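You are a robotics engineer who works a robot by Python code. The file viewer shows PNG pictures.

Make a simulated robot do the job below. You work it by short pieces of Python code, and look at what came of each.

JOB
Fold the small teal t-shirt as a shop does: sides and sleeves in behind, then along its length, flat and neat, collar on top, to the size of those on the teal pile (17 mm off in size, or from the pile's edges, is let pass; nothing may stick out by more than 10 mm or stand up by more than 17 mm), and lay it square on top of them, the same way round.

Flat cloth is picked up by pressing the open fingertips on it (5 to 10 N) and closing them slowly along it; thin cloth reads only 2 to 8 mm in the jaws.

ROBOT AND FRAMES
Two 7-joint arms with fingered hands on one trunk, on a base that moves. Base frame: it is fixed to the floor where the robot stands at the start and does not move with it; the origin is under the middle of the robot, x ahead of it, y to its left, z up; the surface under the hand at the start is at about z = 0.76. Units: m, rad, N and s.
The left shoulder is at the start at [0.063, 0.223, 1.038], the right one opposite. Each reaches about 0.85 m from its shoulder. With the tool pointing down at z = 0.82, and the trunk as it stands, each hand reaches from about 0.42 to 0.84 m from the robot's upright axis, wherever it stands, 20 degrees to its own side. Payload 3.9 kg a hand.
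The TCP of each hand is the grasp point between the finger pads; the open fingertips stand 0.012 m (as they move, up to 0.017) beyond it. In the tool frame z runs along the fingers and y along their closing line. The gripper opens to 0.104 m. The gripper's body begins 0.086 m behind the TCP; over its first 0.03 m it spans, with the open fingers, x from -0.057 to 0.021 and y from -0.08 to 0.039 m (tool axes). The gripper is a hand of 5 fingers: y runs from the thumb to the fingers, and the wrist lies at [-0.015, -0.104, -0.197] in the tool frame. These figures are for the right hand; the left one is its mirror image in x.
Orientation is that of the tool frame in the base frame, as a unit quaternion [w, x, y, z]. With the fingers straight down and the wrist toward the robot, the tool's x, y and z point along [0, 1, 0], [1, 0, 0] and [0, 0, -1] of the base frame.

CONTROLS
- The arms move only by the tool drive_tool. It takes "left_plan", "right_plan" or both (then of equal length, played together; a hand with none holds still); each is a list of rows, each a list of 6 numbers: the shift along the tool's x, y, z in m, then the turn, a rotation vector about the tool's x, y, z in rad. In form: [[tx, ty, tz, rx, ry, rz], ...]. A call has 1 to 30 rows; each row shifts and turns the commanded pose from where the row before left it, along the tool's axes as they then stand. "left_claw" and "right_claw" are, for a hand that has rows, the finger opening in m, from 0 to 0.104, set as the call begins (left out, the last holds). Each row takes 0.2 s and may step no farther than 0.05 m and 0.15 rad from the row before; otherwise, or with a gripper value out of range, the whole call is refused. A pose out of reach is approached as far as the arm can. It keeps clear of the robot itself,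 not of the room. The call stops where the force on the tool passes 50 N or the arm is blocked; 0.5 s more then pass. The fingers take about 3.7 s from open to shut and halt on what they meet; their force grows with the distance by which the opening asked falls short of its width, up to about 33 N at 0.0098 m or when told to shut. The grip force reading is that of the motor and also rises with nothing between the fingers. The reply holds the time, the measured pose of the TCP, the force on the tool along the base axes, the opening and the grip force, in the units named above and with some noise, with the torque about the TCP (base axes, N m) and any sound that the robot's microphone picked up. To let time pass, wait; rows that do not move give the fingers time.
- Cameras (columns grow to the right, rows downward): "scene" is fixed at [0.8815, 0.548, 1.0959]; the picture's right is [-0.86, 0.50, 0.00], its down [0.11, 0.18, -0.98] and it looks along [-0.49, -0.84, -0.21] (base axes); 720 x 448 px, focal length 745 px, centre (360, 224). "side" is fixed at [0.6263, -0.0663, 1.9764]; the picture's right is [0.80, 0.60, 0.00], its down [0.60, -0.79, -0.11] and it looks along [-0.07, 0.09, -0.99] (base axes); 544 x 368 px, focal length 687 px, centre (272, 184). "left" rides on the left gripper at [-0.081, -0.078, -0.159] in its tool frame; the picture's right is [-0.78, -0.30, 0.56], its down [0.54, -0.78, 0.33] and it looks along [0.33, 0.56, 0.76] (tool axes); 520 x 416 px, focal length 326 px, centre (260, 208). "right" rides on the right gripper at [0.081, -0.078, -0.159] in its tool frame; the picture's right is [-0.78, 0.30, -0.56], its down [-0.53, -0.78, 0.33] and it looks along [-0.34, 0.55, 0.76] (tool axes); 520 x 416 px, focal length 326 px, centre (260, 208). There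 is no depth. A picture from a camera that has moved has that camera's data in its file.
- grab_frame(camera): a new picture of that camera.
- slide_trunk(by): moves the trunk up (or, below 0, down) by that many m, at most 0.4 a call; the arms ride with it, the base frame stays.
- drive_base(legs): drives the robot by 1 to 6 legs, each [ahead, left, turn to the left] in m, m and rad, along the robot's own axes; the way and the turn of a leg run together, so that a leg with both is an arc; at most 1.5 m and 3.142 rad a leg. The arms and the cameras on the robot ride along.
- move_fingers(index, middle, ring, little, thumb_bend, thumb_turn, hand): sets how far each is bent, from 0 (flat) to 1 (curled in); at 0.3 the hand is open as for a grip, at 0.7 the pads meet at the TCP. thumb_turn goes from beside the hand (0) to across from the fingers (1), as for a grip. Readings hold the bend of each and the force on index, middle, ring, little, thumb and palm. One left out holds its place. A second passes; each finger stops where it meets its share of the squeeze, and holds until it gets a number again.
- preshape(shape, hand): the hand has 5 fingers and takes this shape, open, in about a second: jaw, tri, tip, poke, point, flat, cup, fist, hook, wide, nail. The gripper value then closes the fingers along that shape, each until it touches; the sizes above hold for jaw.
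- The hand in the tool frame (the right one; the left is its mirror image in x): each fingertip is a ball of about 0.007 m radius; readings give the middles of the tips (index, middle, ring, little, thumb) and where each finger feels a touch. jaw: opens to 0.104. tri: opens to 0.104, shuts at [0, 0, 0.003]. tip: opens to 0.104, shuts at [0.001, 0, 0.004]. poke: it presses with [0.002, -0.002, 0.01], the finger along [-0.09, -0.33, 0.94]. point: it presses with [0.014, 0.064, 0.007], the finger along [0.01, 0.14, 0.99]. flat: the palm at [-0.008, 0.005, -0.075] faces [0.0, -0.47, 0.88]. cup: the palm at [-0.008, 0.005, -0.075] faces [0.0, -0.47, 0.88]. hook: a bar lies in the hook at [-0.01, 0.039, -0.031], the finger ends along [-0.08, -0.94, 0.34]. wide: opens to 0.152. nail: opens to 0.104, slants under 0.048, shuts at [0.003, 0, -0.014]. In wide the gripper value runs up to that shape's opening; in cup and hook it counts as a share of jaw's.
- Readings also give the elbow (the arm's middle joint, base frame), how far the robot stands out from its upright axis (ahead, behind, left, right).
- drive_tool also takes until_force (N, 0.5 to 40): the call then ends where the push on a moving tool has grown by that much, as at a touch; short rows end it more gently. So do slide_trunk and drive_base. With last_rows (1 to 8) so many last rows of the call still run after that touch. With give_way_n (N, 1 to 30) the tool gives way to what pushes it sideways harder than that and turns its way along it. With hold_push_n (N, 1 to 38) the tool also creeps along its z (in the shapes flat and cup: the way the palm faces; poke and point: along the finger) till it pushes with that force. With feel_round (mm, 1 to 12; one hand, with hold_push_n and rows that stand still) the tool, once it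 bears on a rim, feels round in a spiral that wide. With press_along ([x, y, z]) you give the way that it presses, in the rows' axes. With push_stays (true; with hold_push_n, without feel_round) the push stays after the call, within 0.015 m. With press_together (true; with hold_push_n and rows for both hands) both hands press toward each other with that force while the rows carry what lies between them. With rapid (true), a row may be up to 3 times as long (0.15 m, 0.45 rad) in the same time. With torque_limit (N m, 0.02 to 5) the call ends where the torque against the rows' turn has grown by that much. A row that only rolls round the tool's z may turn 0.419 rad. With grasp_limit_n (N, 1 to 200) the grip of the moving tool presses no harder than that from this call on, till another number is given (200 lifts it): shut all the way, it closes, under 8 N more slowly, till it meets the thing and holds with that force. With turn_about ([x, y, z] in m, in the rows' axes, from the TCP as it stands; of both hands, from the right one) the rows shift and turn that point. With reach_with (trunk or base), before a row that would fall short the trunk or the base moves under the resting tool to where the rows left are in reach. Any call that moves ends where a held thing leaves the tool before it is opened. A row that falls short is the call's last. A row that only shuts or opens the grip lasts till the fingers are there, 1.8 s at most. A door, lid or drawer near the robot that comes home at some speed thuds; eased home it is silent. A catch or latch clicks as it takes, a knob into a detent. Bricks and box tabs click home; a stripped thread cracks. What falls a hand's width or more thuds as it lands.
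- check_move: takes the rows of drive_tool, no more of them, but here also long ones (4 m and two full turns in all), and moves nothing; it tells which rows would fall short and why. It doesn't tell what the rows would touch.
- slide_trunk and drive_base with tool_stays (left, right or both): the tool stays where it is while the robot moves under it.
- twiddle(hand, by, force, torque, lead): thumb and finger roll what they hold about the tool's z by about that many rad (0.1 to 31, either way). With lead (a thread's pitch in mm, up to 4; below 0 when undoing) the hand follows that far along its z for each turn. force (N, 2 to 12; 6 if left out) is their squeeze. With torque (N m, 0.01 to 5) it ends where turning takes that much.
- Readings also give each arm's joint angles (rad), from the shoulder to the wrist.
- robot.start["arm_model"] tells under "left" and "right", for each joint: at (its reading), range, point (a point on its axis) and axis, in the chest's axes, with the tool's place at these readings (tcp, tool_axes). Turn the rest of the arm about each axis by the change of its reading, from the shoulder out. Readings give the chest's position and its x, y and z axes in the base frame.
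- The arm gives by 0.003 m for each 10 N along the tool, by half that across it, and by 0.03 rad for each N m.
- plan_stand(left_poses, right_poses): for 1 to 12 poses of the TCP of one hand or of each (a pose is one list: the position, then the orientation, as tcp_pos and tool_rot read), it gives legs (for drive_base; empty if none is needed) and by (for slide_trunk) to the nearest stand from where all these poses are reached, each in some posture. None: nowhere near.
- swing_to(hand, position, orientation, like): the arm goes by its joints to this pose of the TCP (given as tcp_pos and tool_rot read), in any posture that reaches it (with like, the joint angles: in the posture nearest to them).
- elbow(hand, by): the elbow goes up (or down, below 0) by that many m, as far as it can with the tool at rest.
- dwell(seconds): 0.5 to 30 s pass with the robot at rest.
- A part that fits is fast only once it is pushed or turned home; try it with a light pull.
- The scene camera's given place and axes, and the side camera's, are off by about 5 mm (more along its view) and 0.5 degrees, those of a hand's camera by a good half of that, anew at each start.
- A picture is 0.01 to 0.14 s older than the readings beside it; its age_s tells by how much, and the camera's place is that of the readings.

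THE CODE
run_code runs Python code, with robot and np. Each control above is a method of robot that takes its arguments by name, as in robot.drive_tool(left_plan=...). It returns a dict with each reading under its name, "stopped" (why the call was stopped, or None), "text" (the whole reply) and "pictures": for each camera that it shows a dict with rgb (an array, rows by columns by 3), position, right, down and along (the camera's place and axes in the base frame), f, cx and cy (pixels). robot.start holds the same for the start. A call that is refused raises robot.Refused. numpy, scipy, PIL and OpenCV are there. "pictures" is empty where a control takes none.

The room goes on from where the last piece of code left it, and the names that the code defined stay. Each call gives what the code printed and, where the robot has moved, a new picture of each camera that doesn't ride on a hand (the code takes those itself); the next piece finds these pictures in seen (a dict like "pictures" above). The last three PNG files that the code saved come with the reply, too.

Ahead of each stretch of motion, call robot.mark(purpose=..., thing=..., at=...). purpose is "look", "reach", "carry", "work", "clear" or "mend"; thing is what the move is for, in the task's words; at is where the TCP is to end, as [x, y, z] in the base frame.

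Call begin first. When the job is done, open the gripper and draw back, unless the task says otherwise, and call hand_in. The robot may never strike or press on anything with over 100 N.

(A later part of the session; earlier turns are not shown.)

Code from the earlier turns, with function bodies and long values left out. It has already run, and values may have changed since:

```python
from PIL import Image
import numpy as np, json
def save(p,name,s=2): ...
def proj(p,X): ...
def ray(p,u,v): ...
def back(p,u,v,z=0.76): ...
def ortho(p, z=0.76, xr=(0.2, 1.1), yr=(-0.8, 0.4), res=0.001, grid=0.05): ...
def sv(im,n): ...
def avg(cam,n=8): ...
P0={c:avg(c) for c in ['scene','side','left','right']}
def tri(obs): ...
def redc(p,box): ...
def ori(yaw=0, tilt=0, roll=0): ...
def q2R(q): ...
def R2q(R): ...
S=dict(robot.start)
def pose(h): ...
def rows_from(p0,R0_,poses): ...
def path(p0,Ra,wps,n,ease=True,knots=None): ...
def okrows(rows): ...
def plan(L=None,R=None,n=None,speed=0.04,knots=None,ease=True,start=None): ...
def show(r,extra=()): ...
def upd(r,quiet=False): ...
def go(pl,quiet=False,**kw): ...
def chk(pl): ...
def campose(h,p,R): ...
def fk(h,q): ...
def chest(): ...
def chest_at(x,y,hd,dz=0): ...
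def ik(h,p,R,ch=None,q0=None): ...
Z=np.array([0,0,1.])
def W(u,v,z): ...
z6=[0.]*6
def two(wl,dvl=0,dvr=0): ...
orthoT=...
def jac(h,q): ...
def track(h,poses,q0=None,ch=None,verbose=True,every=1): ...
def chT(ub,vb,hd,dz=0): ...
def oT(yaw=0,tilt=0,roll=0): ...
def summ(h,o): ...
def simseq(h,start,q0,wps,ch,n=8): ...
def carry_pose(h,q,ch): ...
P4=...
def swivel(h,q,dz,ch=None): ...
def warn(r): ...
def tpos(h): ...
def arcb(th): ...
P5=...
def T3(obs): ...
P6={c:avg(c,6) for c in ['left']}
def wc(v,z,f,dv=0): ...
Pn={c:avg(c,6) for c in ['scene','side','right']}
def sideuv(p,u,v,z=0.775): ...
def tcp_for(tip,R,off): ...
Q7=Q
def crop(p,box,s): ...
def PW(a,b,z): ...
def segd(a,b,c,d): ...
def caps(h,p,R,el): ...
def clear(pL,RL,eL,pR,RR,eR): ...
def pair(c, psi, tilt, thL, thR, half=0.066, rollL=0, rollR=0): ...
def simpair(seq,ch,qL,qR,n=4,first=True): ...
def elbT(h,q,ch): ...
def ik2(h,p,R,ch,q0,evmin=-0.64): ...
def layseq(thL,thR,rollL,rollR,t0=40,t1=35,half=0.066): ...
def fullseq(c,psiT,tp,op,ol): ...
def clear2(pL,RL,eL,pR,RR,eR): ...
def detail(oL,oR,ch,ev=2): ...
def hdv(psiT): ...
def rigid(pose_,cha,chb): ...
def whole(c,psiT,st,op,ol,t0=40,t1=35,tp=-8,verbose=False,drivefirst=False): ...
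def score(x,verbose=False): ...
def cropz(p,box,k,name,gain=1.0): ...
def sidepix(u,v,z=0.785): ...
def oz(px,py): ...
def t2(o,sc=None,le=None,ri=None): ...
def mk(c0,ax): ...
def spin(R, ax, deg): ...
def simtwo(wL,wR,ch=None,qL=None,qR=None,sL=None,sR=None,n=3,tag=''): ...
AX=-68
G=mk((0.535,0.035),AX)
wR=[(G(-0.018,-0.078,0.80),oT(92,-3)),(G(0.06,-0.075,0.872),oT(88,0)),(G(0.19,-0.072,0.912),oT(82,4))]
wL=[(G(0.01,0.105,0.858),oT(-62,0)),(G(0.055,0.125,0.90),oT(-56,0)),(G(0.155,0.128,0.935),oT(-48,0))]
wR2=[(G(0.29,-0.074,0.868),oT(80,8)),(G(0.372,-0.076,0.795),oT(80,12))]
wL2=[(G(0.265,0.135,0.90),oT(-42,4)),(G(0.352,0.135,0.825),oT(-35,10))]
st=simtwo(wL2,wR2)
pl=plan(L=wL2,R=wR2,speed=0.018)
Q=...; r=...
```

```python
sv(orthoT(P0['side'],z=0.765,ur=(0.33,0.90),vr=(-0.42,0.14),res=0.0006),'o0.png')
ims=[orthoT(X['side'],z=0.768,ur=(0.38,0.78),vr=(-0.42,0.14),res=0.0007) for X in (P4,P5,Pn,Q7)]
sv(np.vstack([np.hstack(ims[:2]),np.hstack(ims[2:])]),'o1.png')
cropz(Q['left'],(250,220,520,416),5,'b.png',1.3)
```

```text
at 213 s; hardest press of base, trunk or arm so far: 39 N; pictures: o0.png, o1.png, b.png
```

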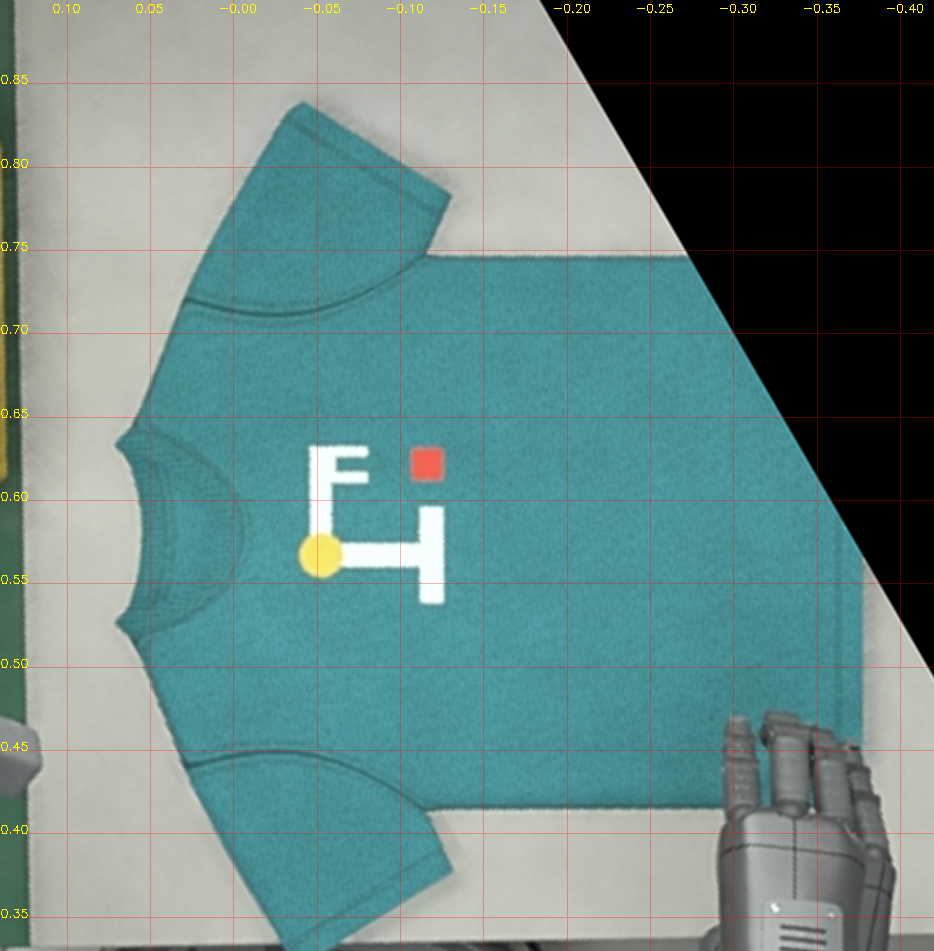

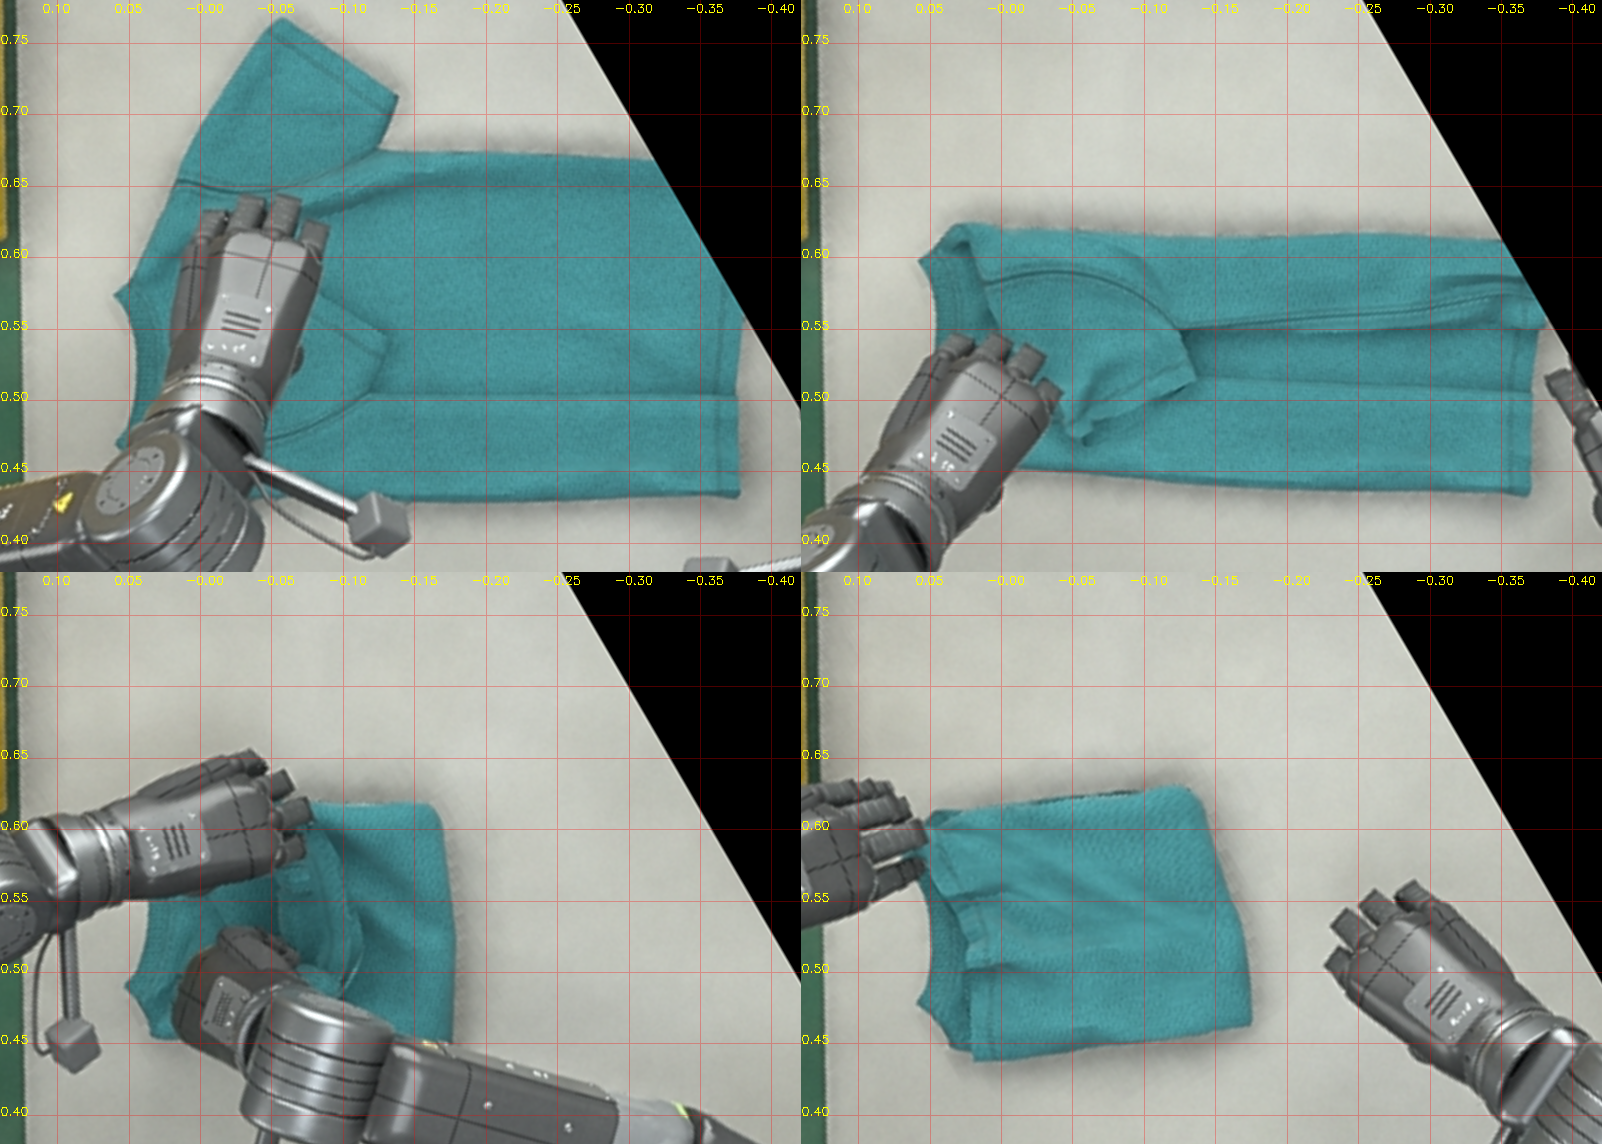

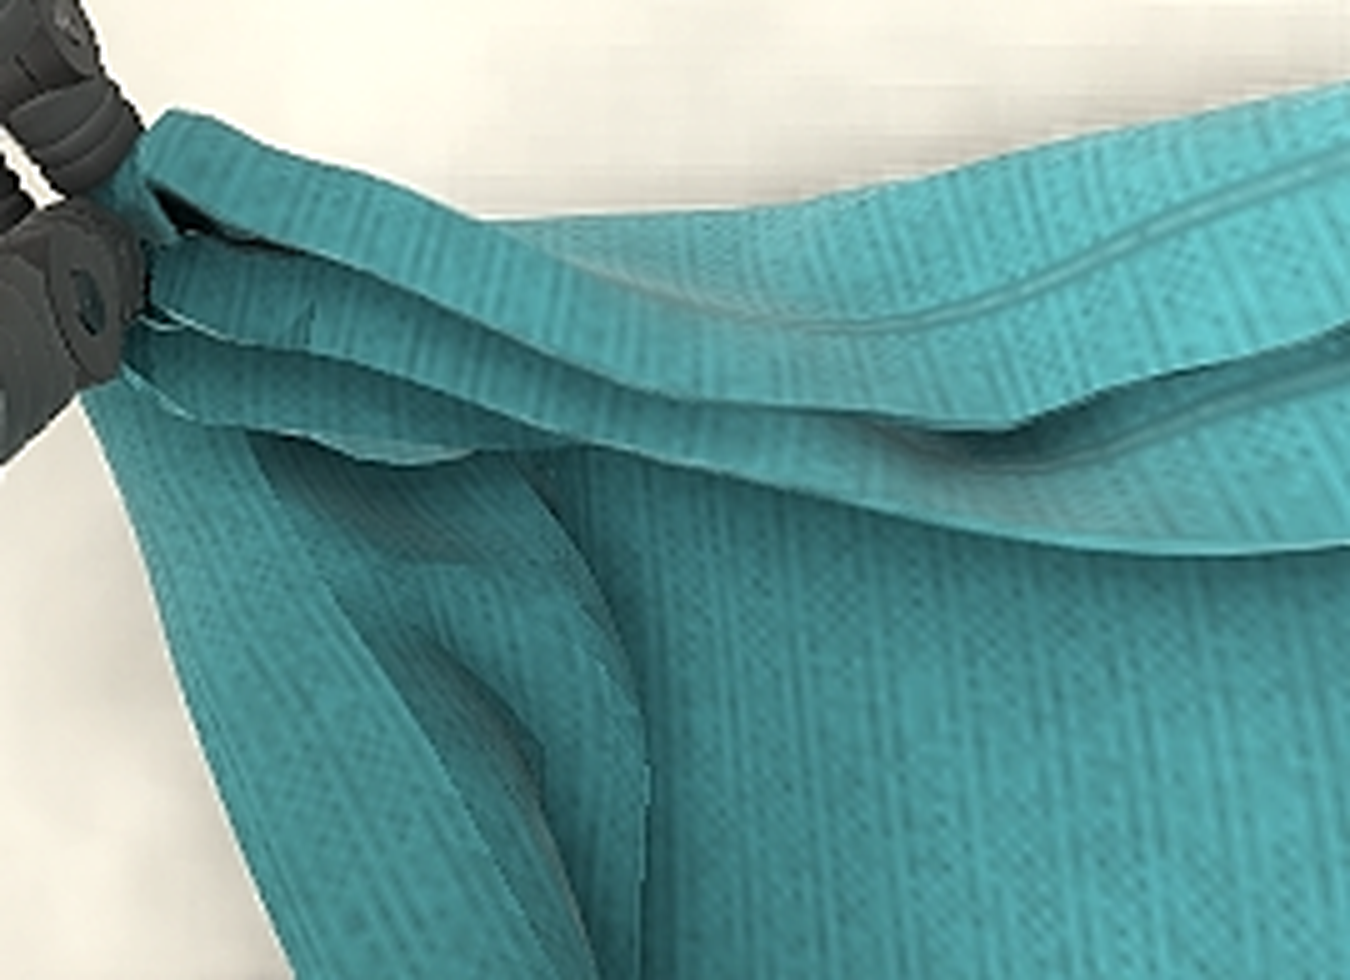

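```python
RR2=oT(80,28,-6)
wR=[(G(0.392,-0.077,0.797),oT(80,20,-3)),(G(0.404,-0.078,0.792),RR2),(G(0.408,-0.078,0.788),RR2)]
wL=[(G(0.380,0.112,0.835),oT(-35,8)),(G(0.400,0.07,0.83),oT(-38,6)),(G(0.406,0.034,0.803),oT(-42,4))]
st=simtwo(wL,wR)
pl=plan(L=wL,R=wR,speed=0.012,knots=[0,0.3,0.65,1]); print(len(pl['left_plan'])); r=chk(pl)
```

```text
cl 0.047 fing fing at 8 
     l err 0.000 minmargin j2 0.28 q4min 0.91 elb zmin 0.985 (u 0.48) v[0.02,0.07] [ 1.6 -0.1 -1.4  1.   1.  -0.9  0.4] 
     r err 0.000 minmargin j5 0.28 q4min 1.58 elb zmin 0.982 (u 0.30) v[-0.66,-0.65] [ 1.3  1.2 -1.4  1.6  2.6 -0.9 -1.6]
14
every row is in reach
left fingertips at the last pose, as now bent (base frame): [[0.759, -0.25, 0.801], [0.766, -0.233, 0.802], [0.775, -0.219, 0.804], [0.784, -0.207, 0.816], [0.752, -0.237, 0.803]]
right fingertips at the last pose, as now bent (base frame): [[0.655, -0.289, 0.787], [0.668, -0.291, 0.787], [0.685, -0.297, 0.79], [0.698, -0.302, 0.804], [0.659, -0.303, 0.781]]
at 216 s; hardest press of base, trunk or arm so far: 39 N; pictures: scene, side
```

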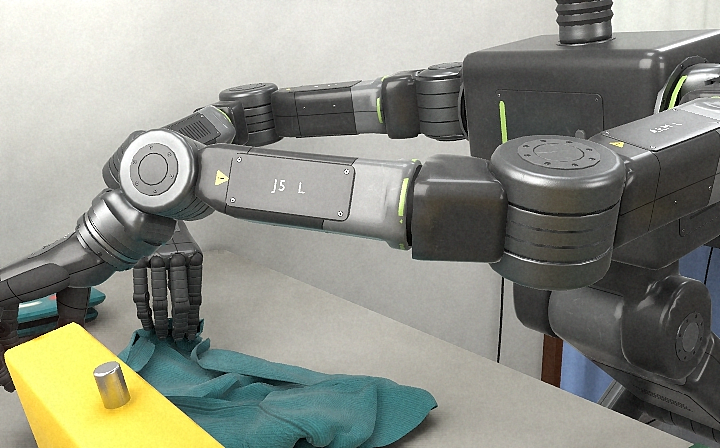

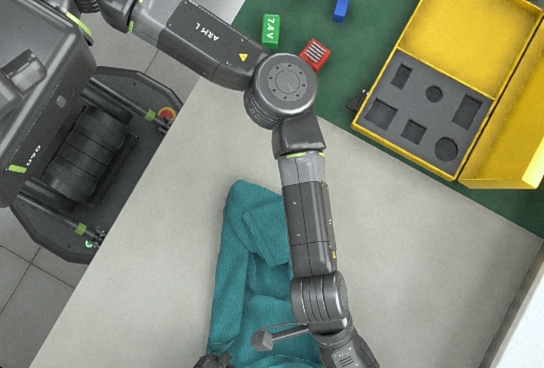

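```python
robot.mark(purpose='mend',thing='small teal t-shirt: turn the far flap in again',at=list(wL[-1][0]))
r=go(pl); warn(r)
def look2(z=0.772,ur=(0.40,0.84),vr=(-0.42,0.12),crop=(60,260,560,448),k=3.5):
    Q={c:avg(c,5) for c in ['scene','side','left','right']}
    sv(orthoT(Q['side'],z=z,ur=ur,vr=vr,res=0.0004),'o1.png')
    cropz(Q['scene'],crop,k,'a.png',1.3)
    Image.fromarray(np.hstack([Q['left']['rgb'],Q['right']['rgb']])).resize((1820,728),Image.LANCZOS).save('h.png')
    return Q
Q=look2()
```

```text
stopped None; time 219.3; 
left [0.7537, -0.239, 0.803] ypr [-35.   4.  -0.] F [0.2, 0.3, -0.6] gap 0.0066 grip 15.7 ff [0.0, 0.0, 0.1, 0.1, 0.0, 0.0] elb [0.479, 0.084, 0.993]
right [0.6568, -0.2948, 0.7883] ypr [87.1 28.  -6. ] F [0.2, 1.6, 0.1] gap 0.0 grip 16.0 ff [0.1, 0.1, 0.0, 0.1, 0.0, 0.1] elb [0.378, -0.616, 0.986]
at 219 s; hardest press of base, trunk or arm so far: 39 N; pictures: scene, side, o1.png, a.png, h.png
```

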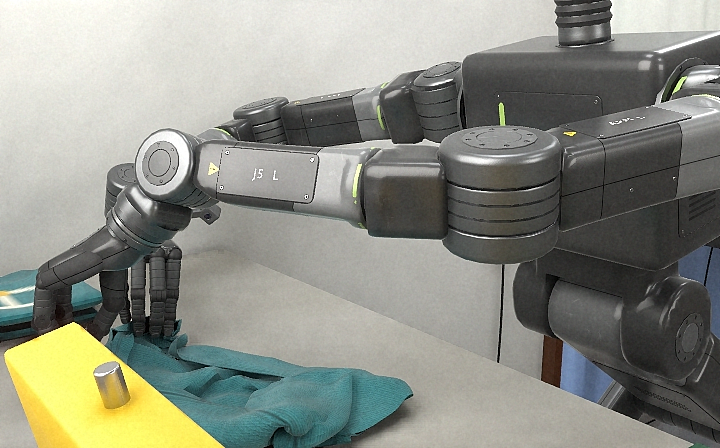

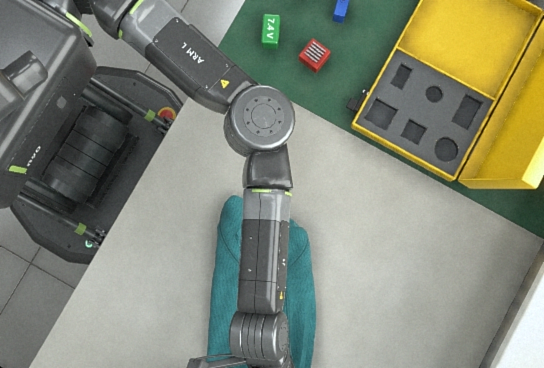

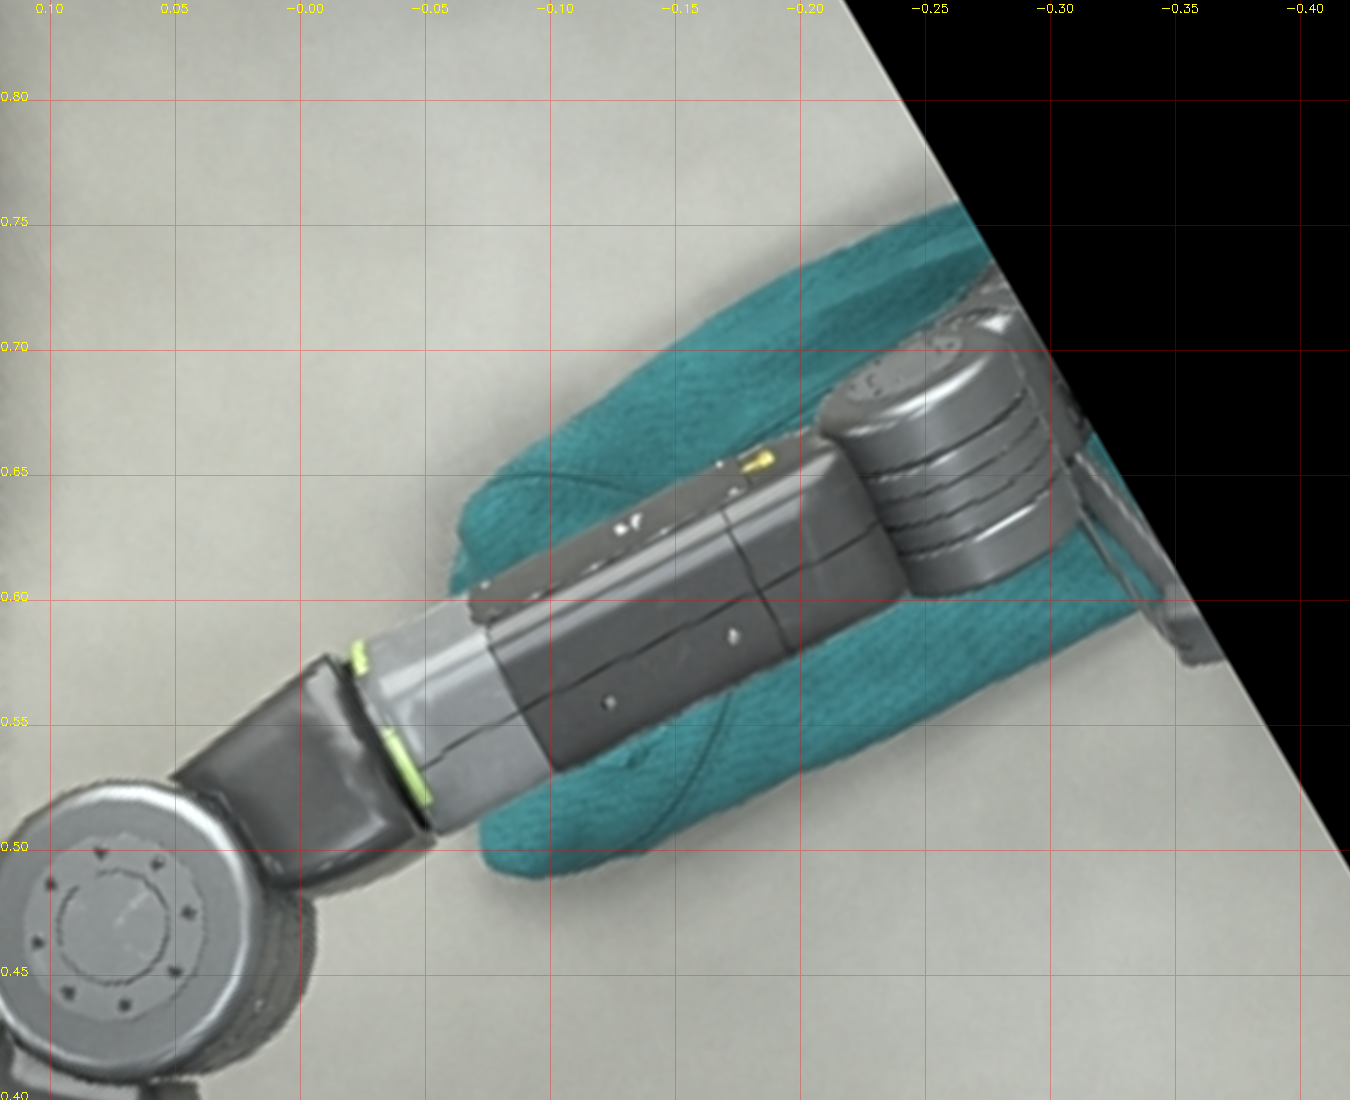

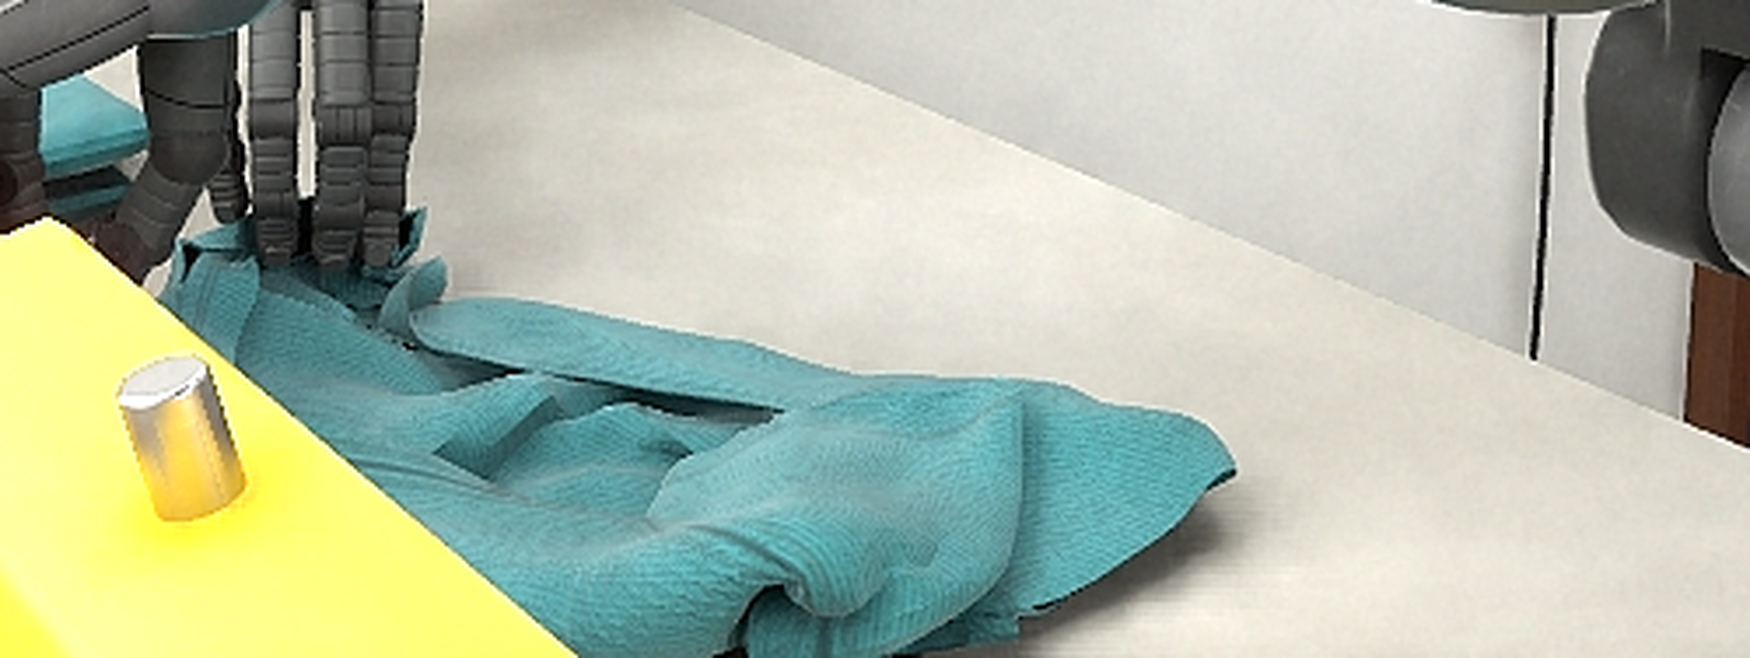

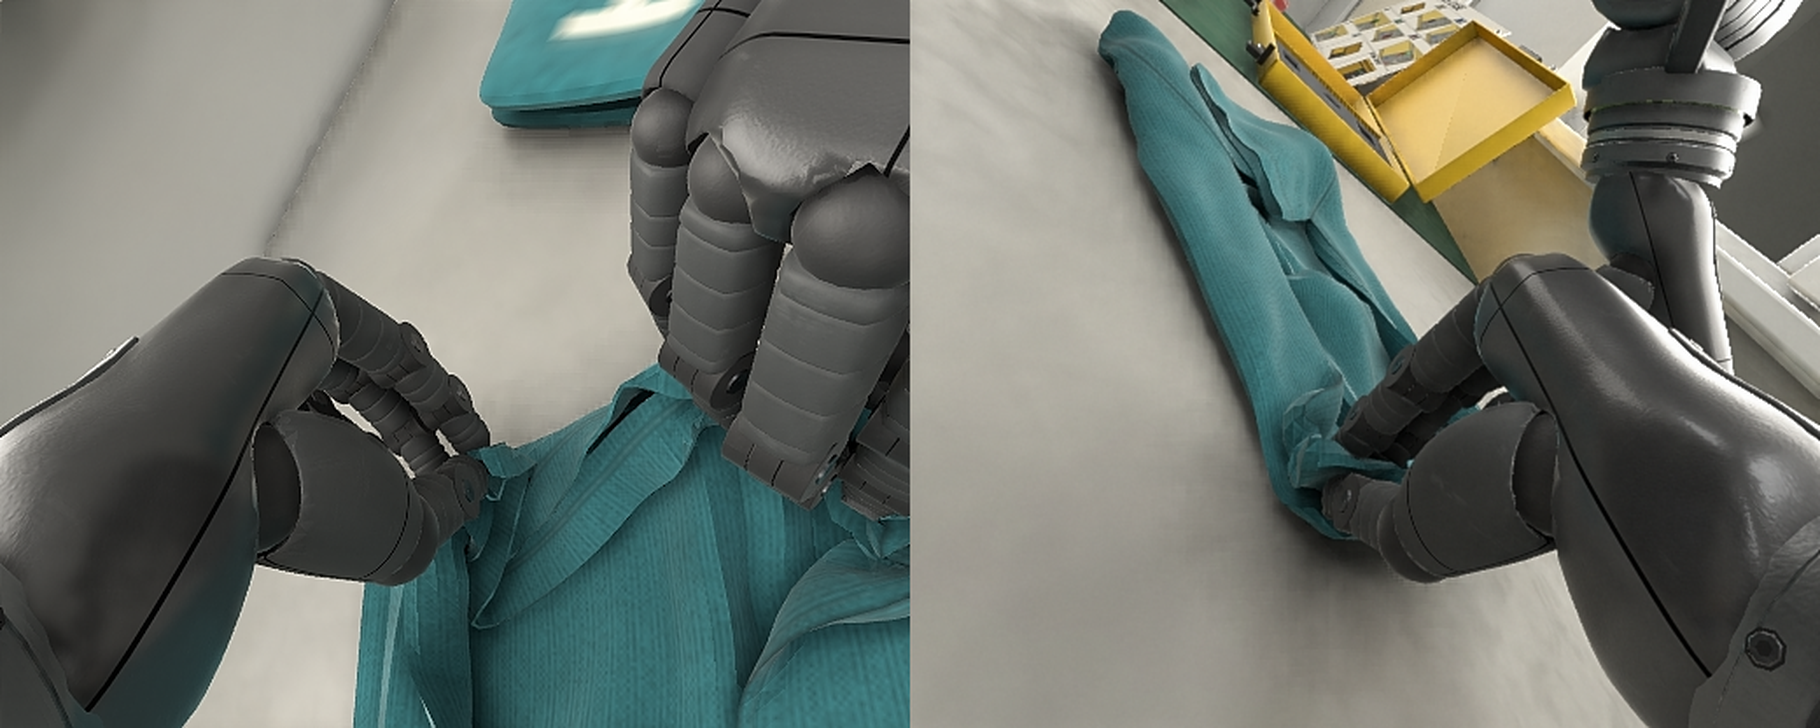

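```python
wL=[(G(0.402,0.075,0.835),oT(-38,6)),(G(0.398,0.125,0.825),oT(-32,8)),(G(0.392,0.158,0.790),oT(-28,8))]
wR=[(G(0.408,-0.080,0.786),RR2),(G(0.408,-0.082,0.784),oT(80,32,-6)),(G(0.408,-0.083,0.782),oT(80,34,-6))]
st=simtwo(wL,wR)
pl=plan(L=wL,R=wR,speed=0.014,knots=[0,0.35,0.68,1]); print(len(pl['left_plan'])); r=chk(pl)
if 'every row' in r['text']:
    robot.mark(purpose='mend',thing='small teal t-shirt: lay the far flap open to free the curled hem',at=list(wL[-1][0]))
    r=go(pl); warn(r)
    Q=look2()
```

```text
cl 0.060 cam fing at 0 
     l err 0.000 minmargin j2 0.17 q4min 0.48 elb zmin 0.992 (u 0.48) v[-0.01,0.02] [ 1.6 -0.2 -1.4  0.5  1.1 -0.8  0.3] 
     r err 0.000 minmargin j5 0.12 q4min 1.55 elb zmin 0.972 (u 0.29) v[-0.66,-0.66] [ 1.3  1.2 -1.4  1.6  2.7 -0.9 -1.7]
14
every row is in reach
left fingertips at the last pose, as now bent (base frame): [[0.863, -0.175, 0.789], [0.866, -0.158, 0.789], [0.871, -0.142, 0.791], [0.876, -0.128, 0.803], [0.853, -0.165, 0.79]]
right fingertips at the last pose, as now bent (base frame): [[0.65, -0.291, 0.781], [0.663, -0.293, 0.781], [0.68, -0.299, 0.784], [0.693, -0.306, 0.797], [0.654, -0.304, 0.774]]
stopped None; time 223.3; 
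left [0.855, -0.1655, 0.7901] ypr [-21.1   8.6   0.1] F [-0.4, 0.0, 0.0] gap 0.0066 grip 15.5 ff [0.0, 0.0, 0.0, 0.0, 0.1, 0.1] elb [0.476, 0.055, 0.992]
right [0.6521, -0.297, 0.7822] ypr [87.  34.1 -5.9] F [1.0, 1.3, 0.4] gap 0.0 grip 15.8 ff [0.0, 0.0, 0.1, 0.0, 0.1, 0.0] elb [0.363, -0.615, 0.949]
at 223 s; hardest press of base, trunk or arm so far: 39 N; pictures: scene, side, o1.png, a.png, h.png
```

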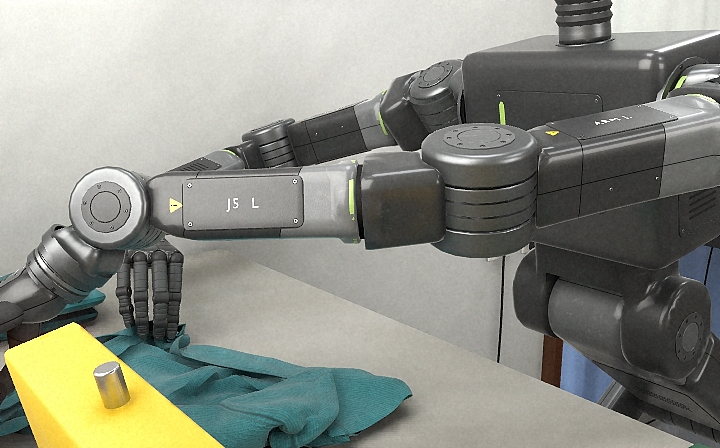

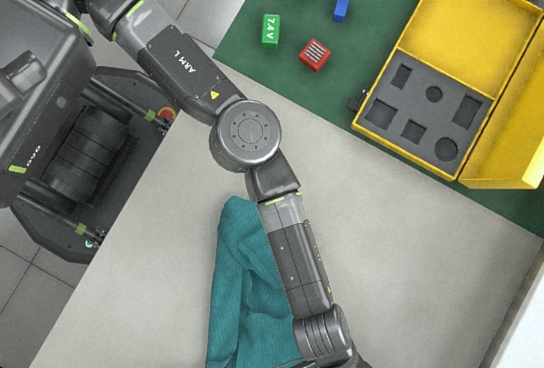

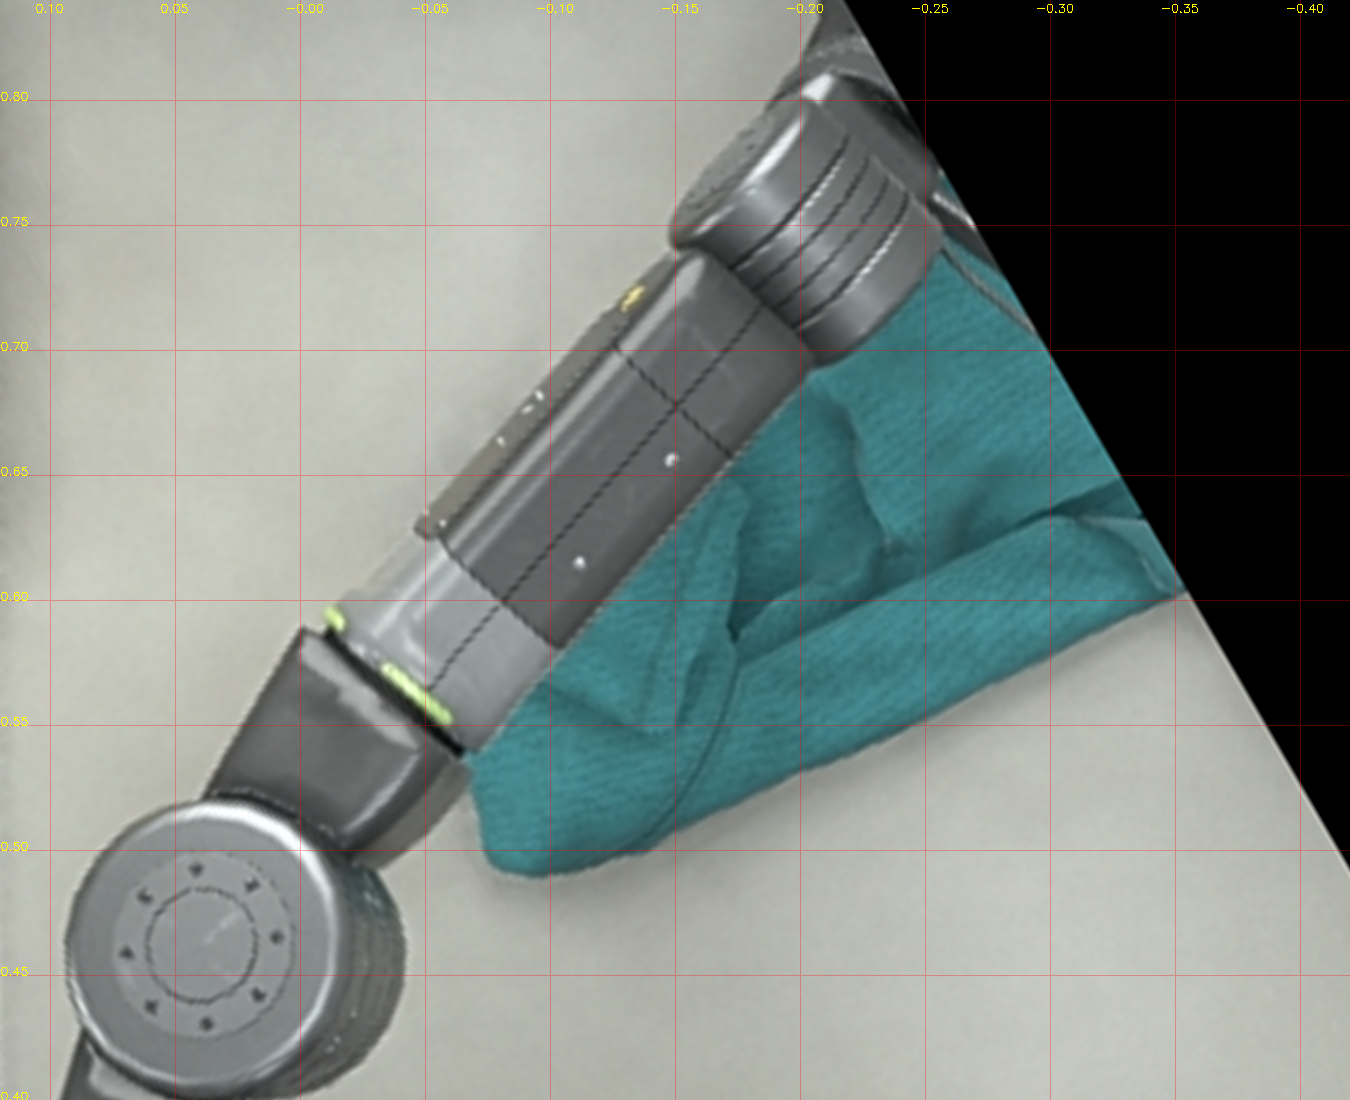

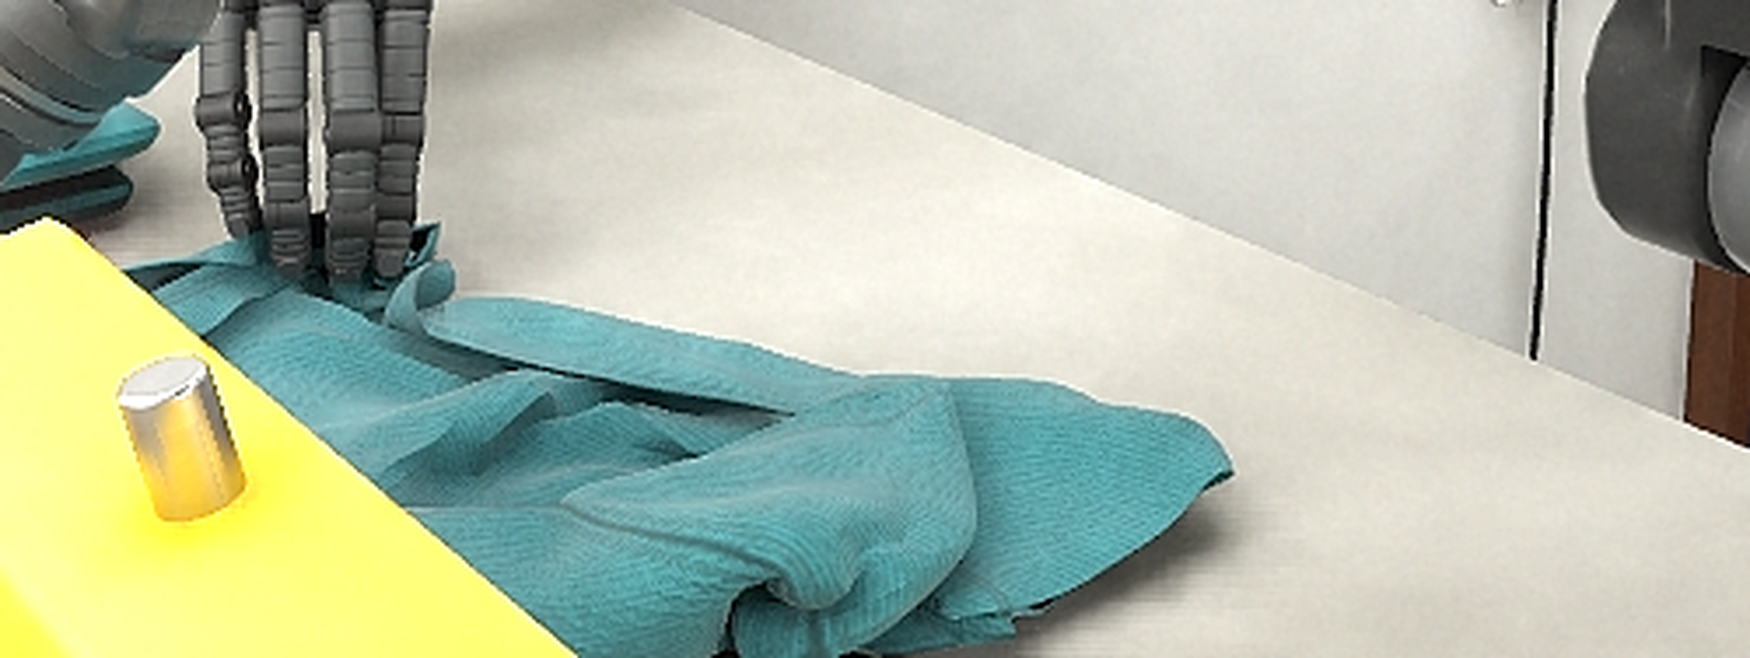

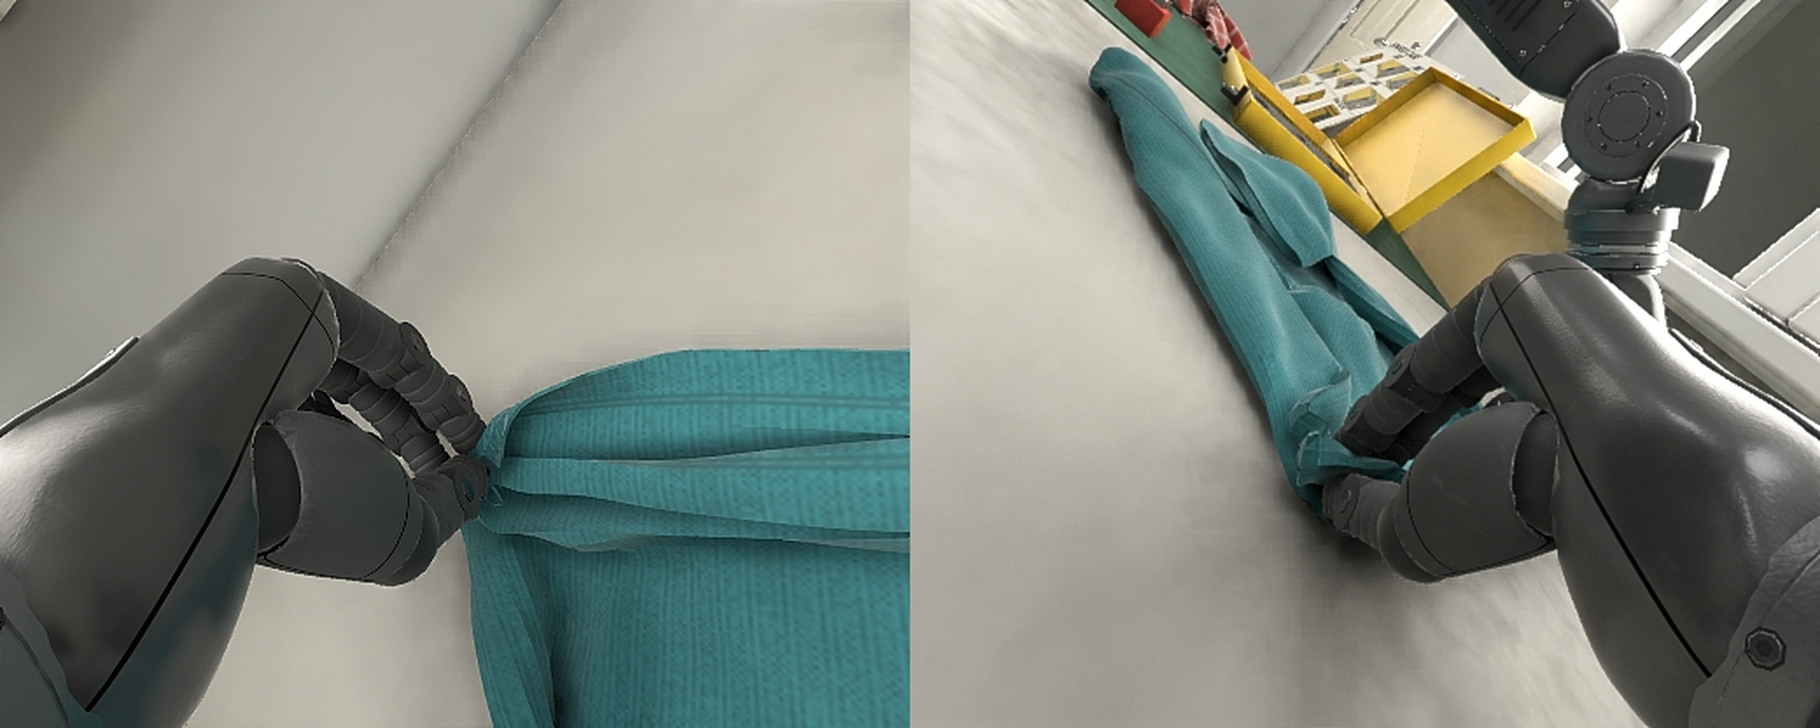

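```python
p0,R0_=pose('left')
wL=[(p0+0.05*Z+0.01*hdv(22),R0_),(W(0.70,-0.10,0.885),oT(-45,8)),(W(0.535,0.025,0.865),oT(-68,15))]
oL,_,_=simseq('left',pose('left'),np.array(S['left_joint angles']),wL,chest(),4); print(summ('left',oL),oL[-1][0].round(2))
pl=plan(L=wL,speed=0.035); pl['left_plan']=[z6]*5+pl['left_plan']; r=chk(pl)
if 'every row' in r['text']:
    robot.mark(purpose='mend',thing='small teal t-shirt: go to its tucked collar',at=list(wL[-1][0]))
    r=go(pl,left_claw=0.033); warn(r)
    Q=look2(crop=(160,300,460,448),k=5.5)
```

```text
l err 0.000 minmargin j2 0.17 q4min 0.45 elb zmin 0.998 (u 0.48) v[-0.02,0.39] [ 1.42  1.26 -1.23  2.14  1.86 -0.8  -0.47]
every row is in reach
left fingertips at the last pose, as now bent (base frame): [[0.528, 0.076, 0.867], [0.541, 0.088, 0.867], [0.555, 0.098, 0.868], [0.568, 0.106, 0.88], [0.527, 0.091, 0.866]]
stopped None; time 230.2; 
left [0.5285, 0.0895, 0.8666] ypr [-60.5  15.1  -0.5] F [0.1, 0.3, 0.2] gap 0.0322 grip 0.0 ff [0.0, 0.0, 0.1, 0.0, 0.0, 0.0] elb [0.231, 0.42, 1.006]
right [0.652, -0.2964, 0.7823] ypr [87.  34.1 -5.9] F [0.6, 0.8, 0.2] gap 0.0 grip 16.0 ff [0.1, 0.0, 0.0, 0.0, 0.0, 0.0] elb [0.364, -0.615, 0.948]
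at 230 s; hardest press of base, trunk or arm so far: 39 N; pictures: scene, side, o1.png, a.png, h.png
```

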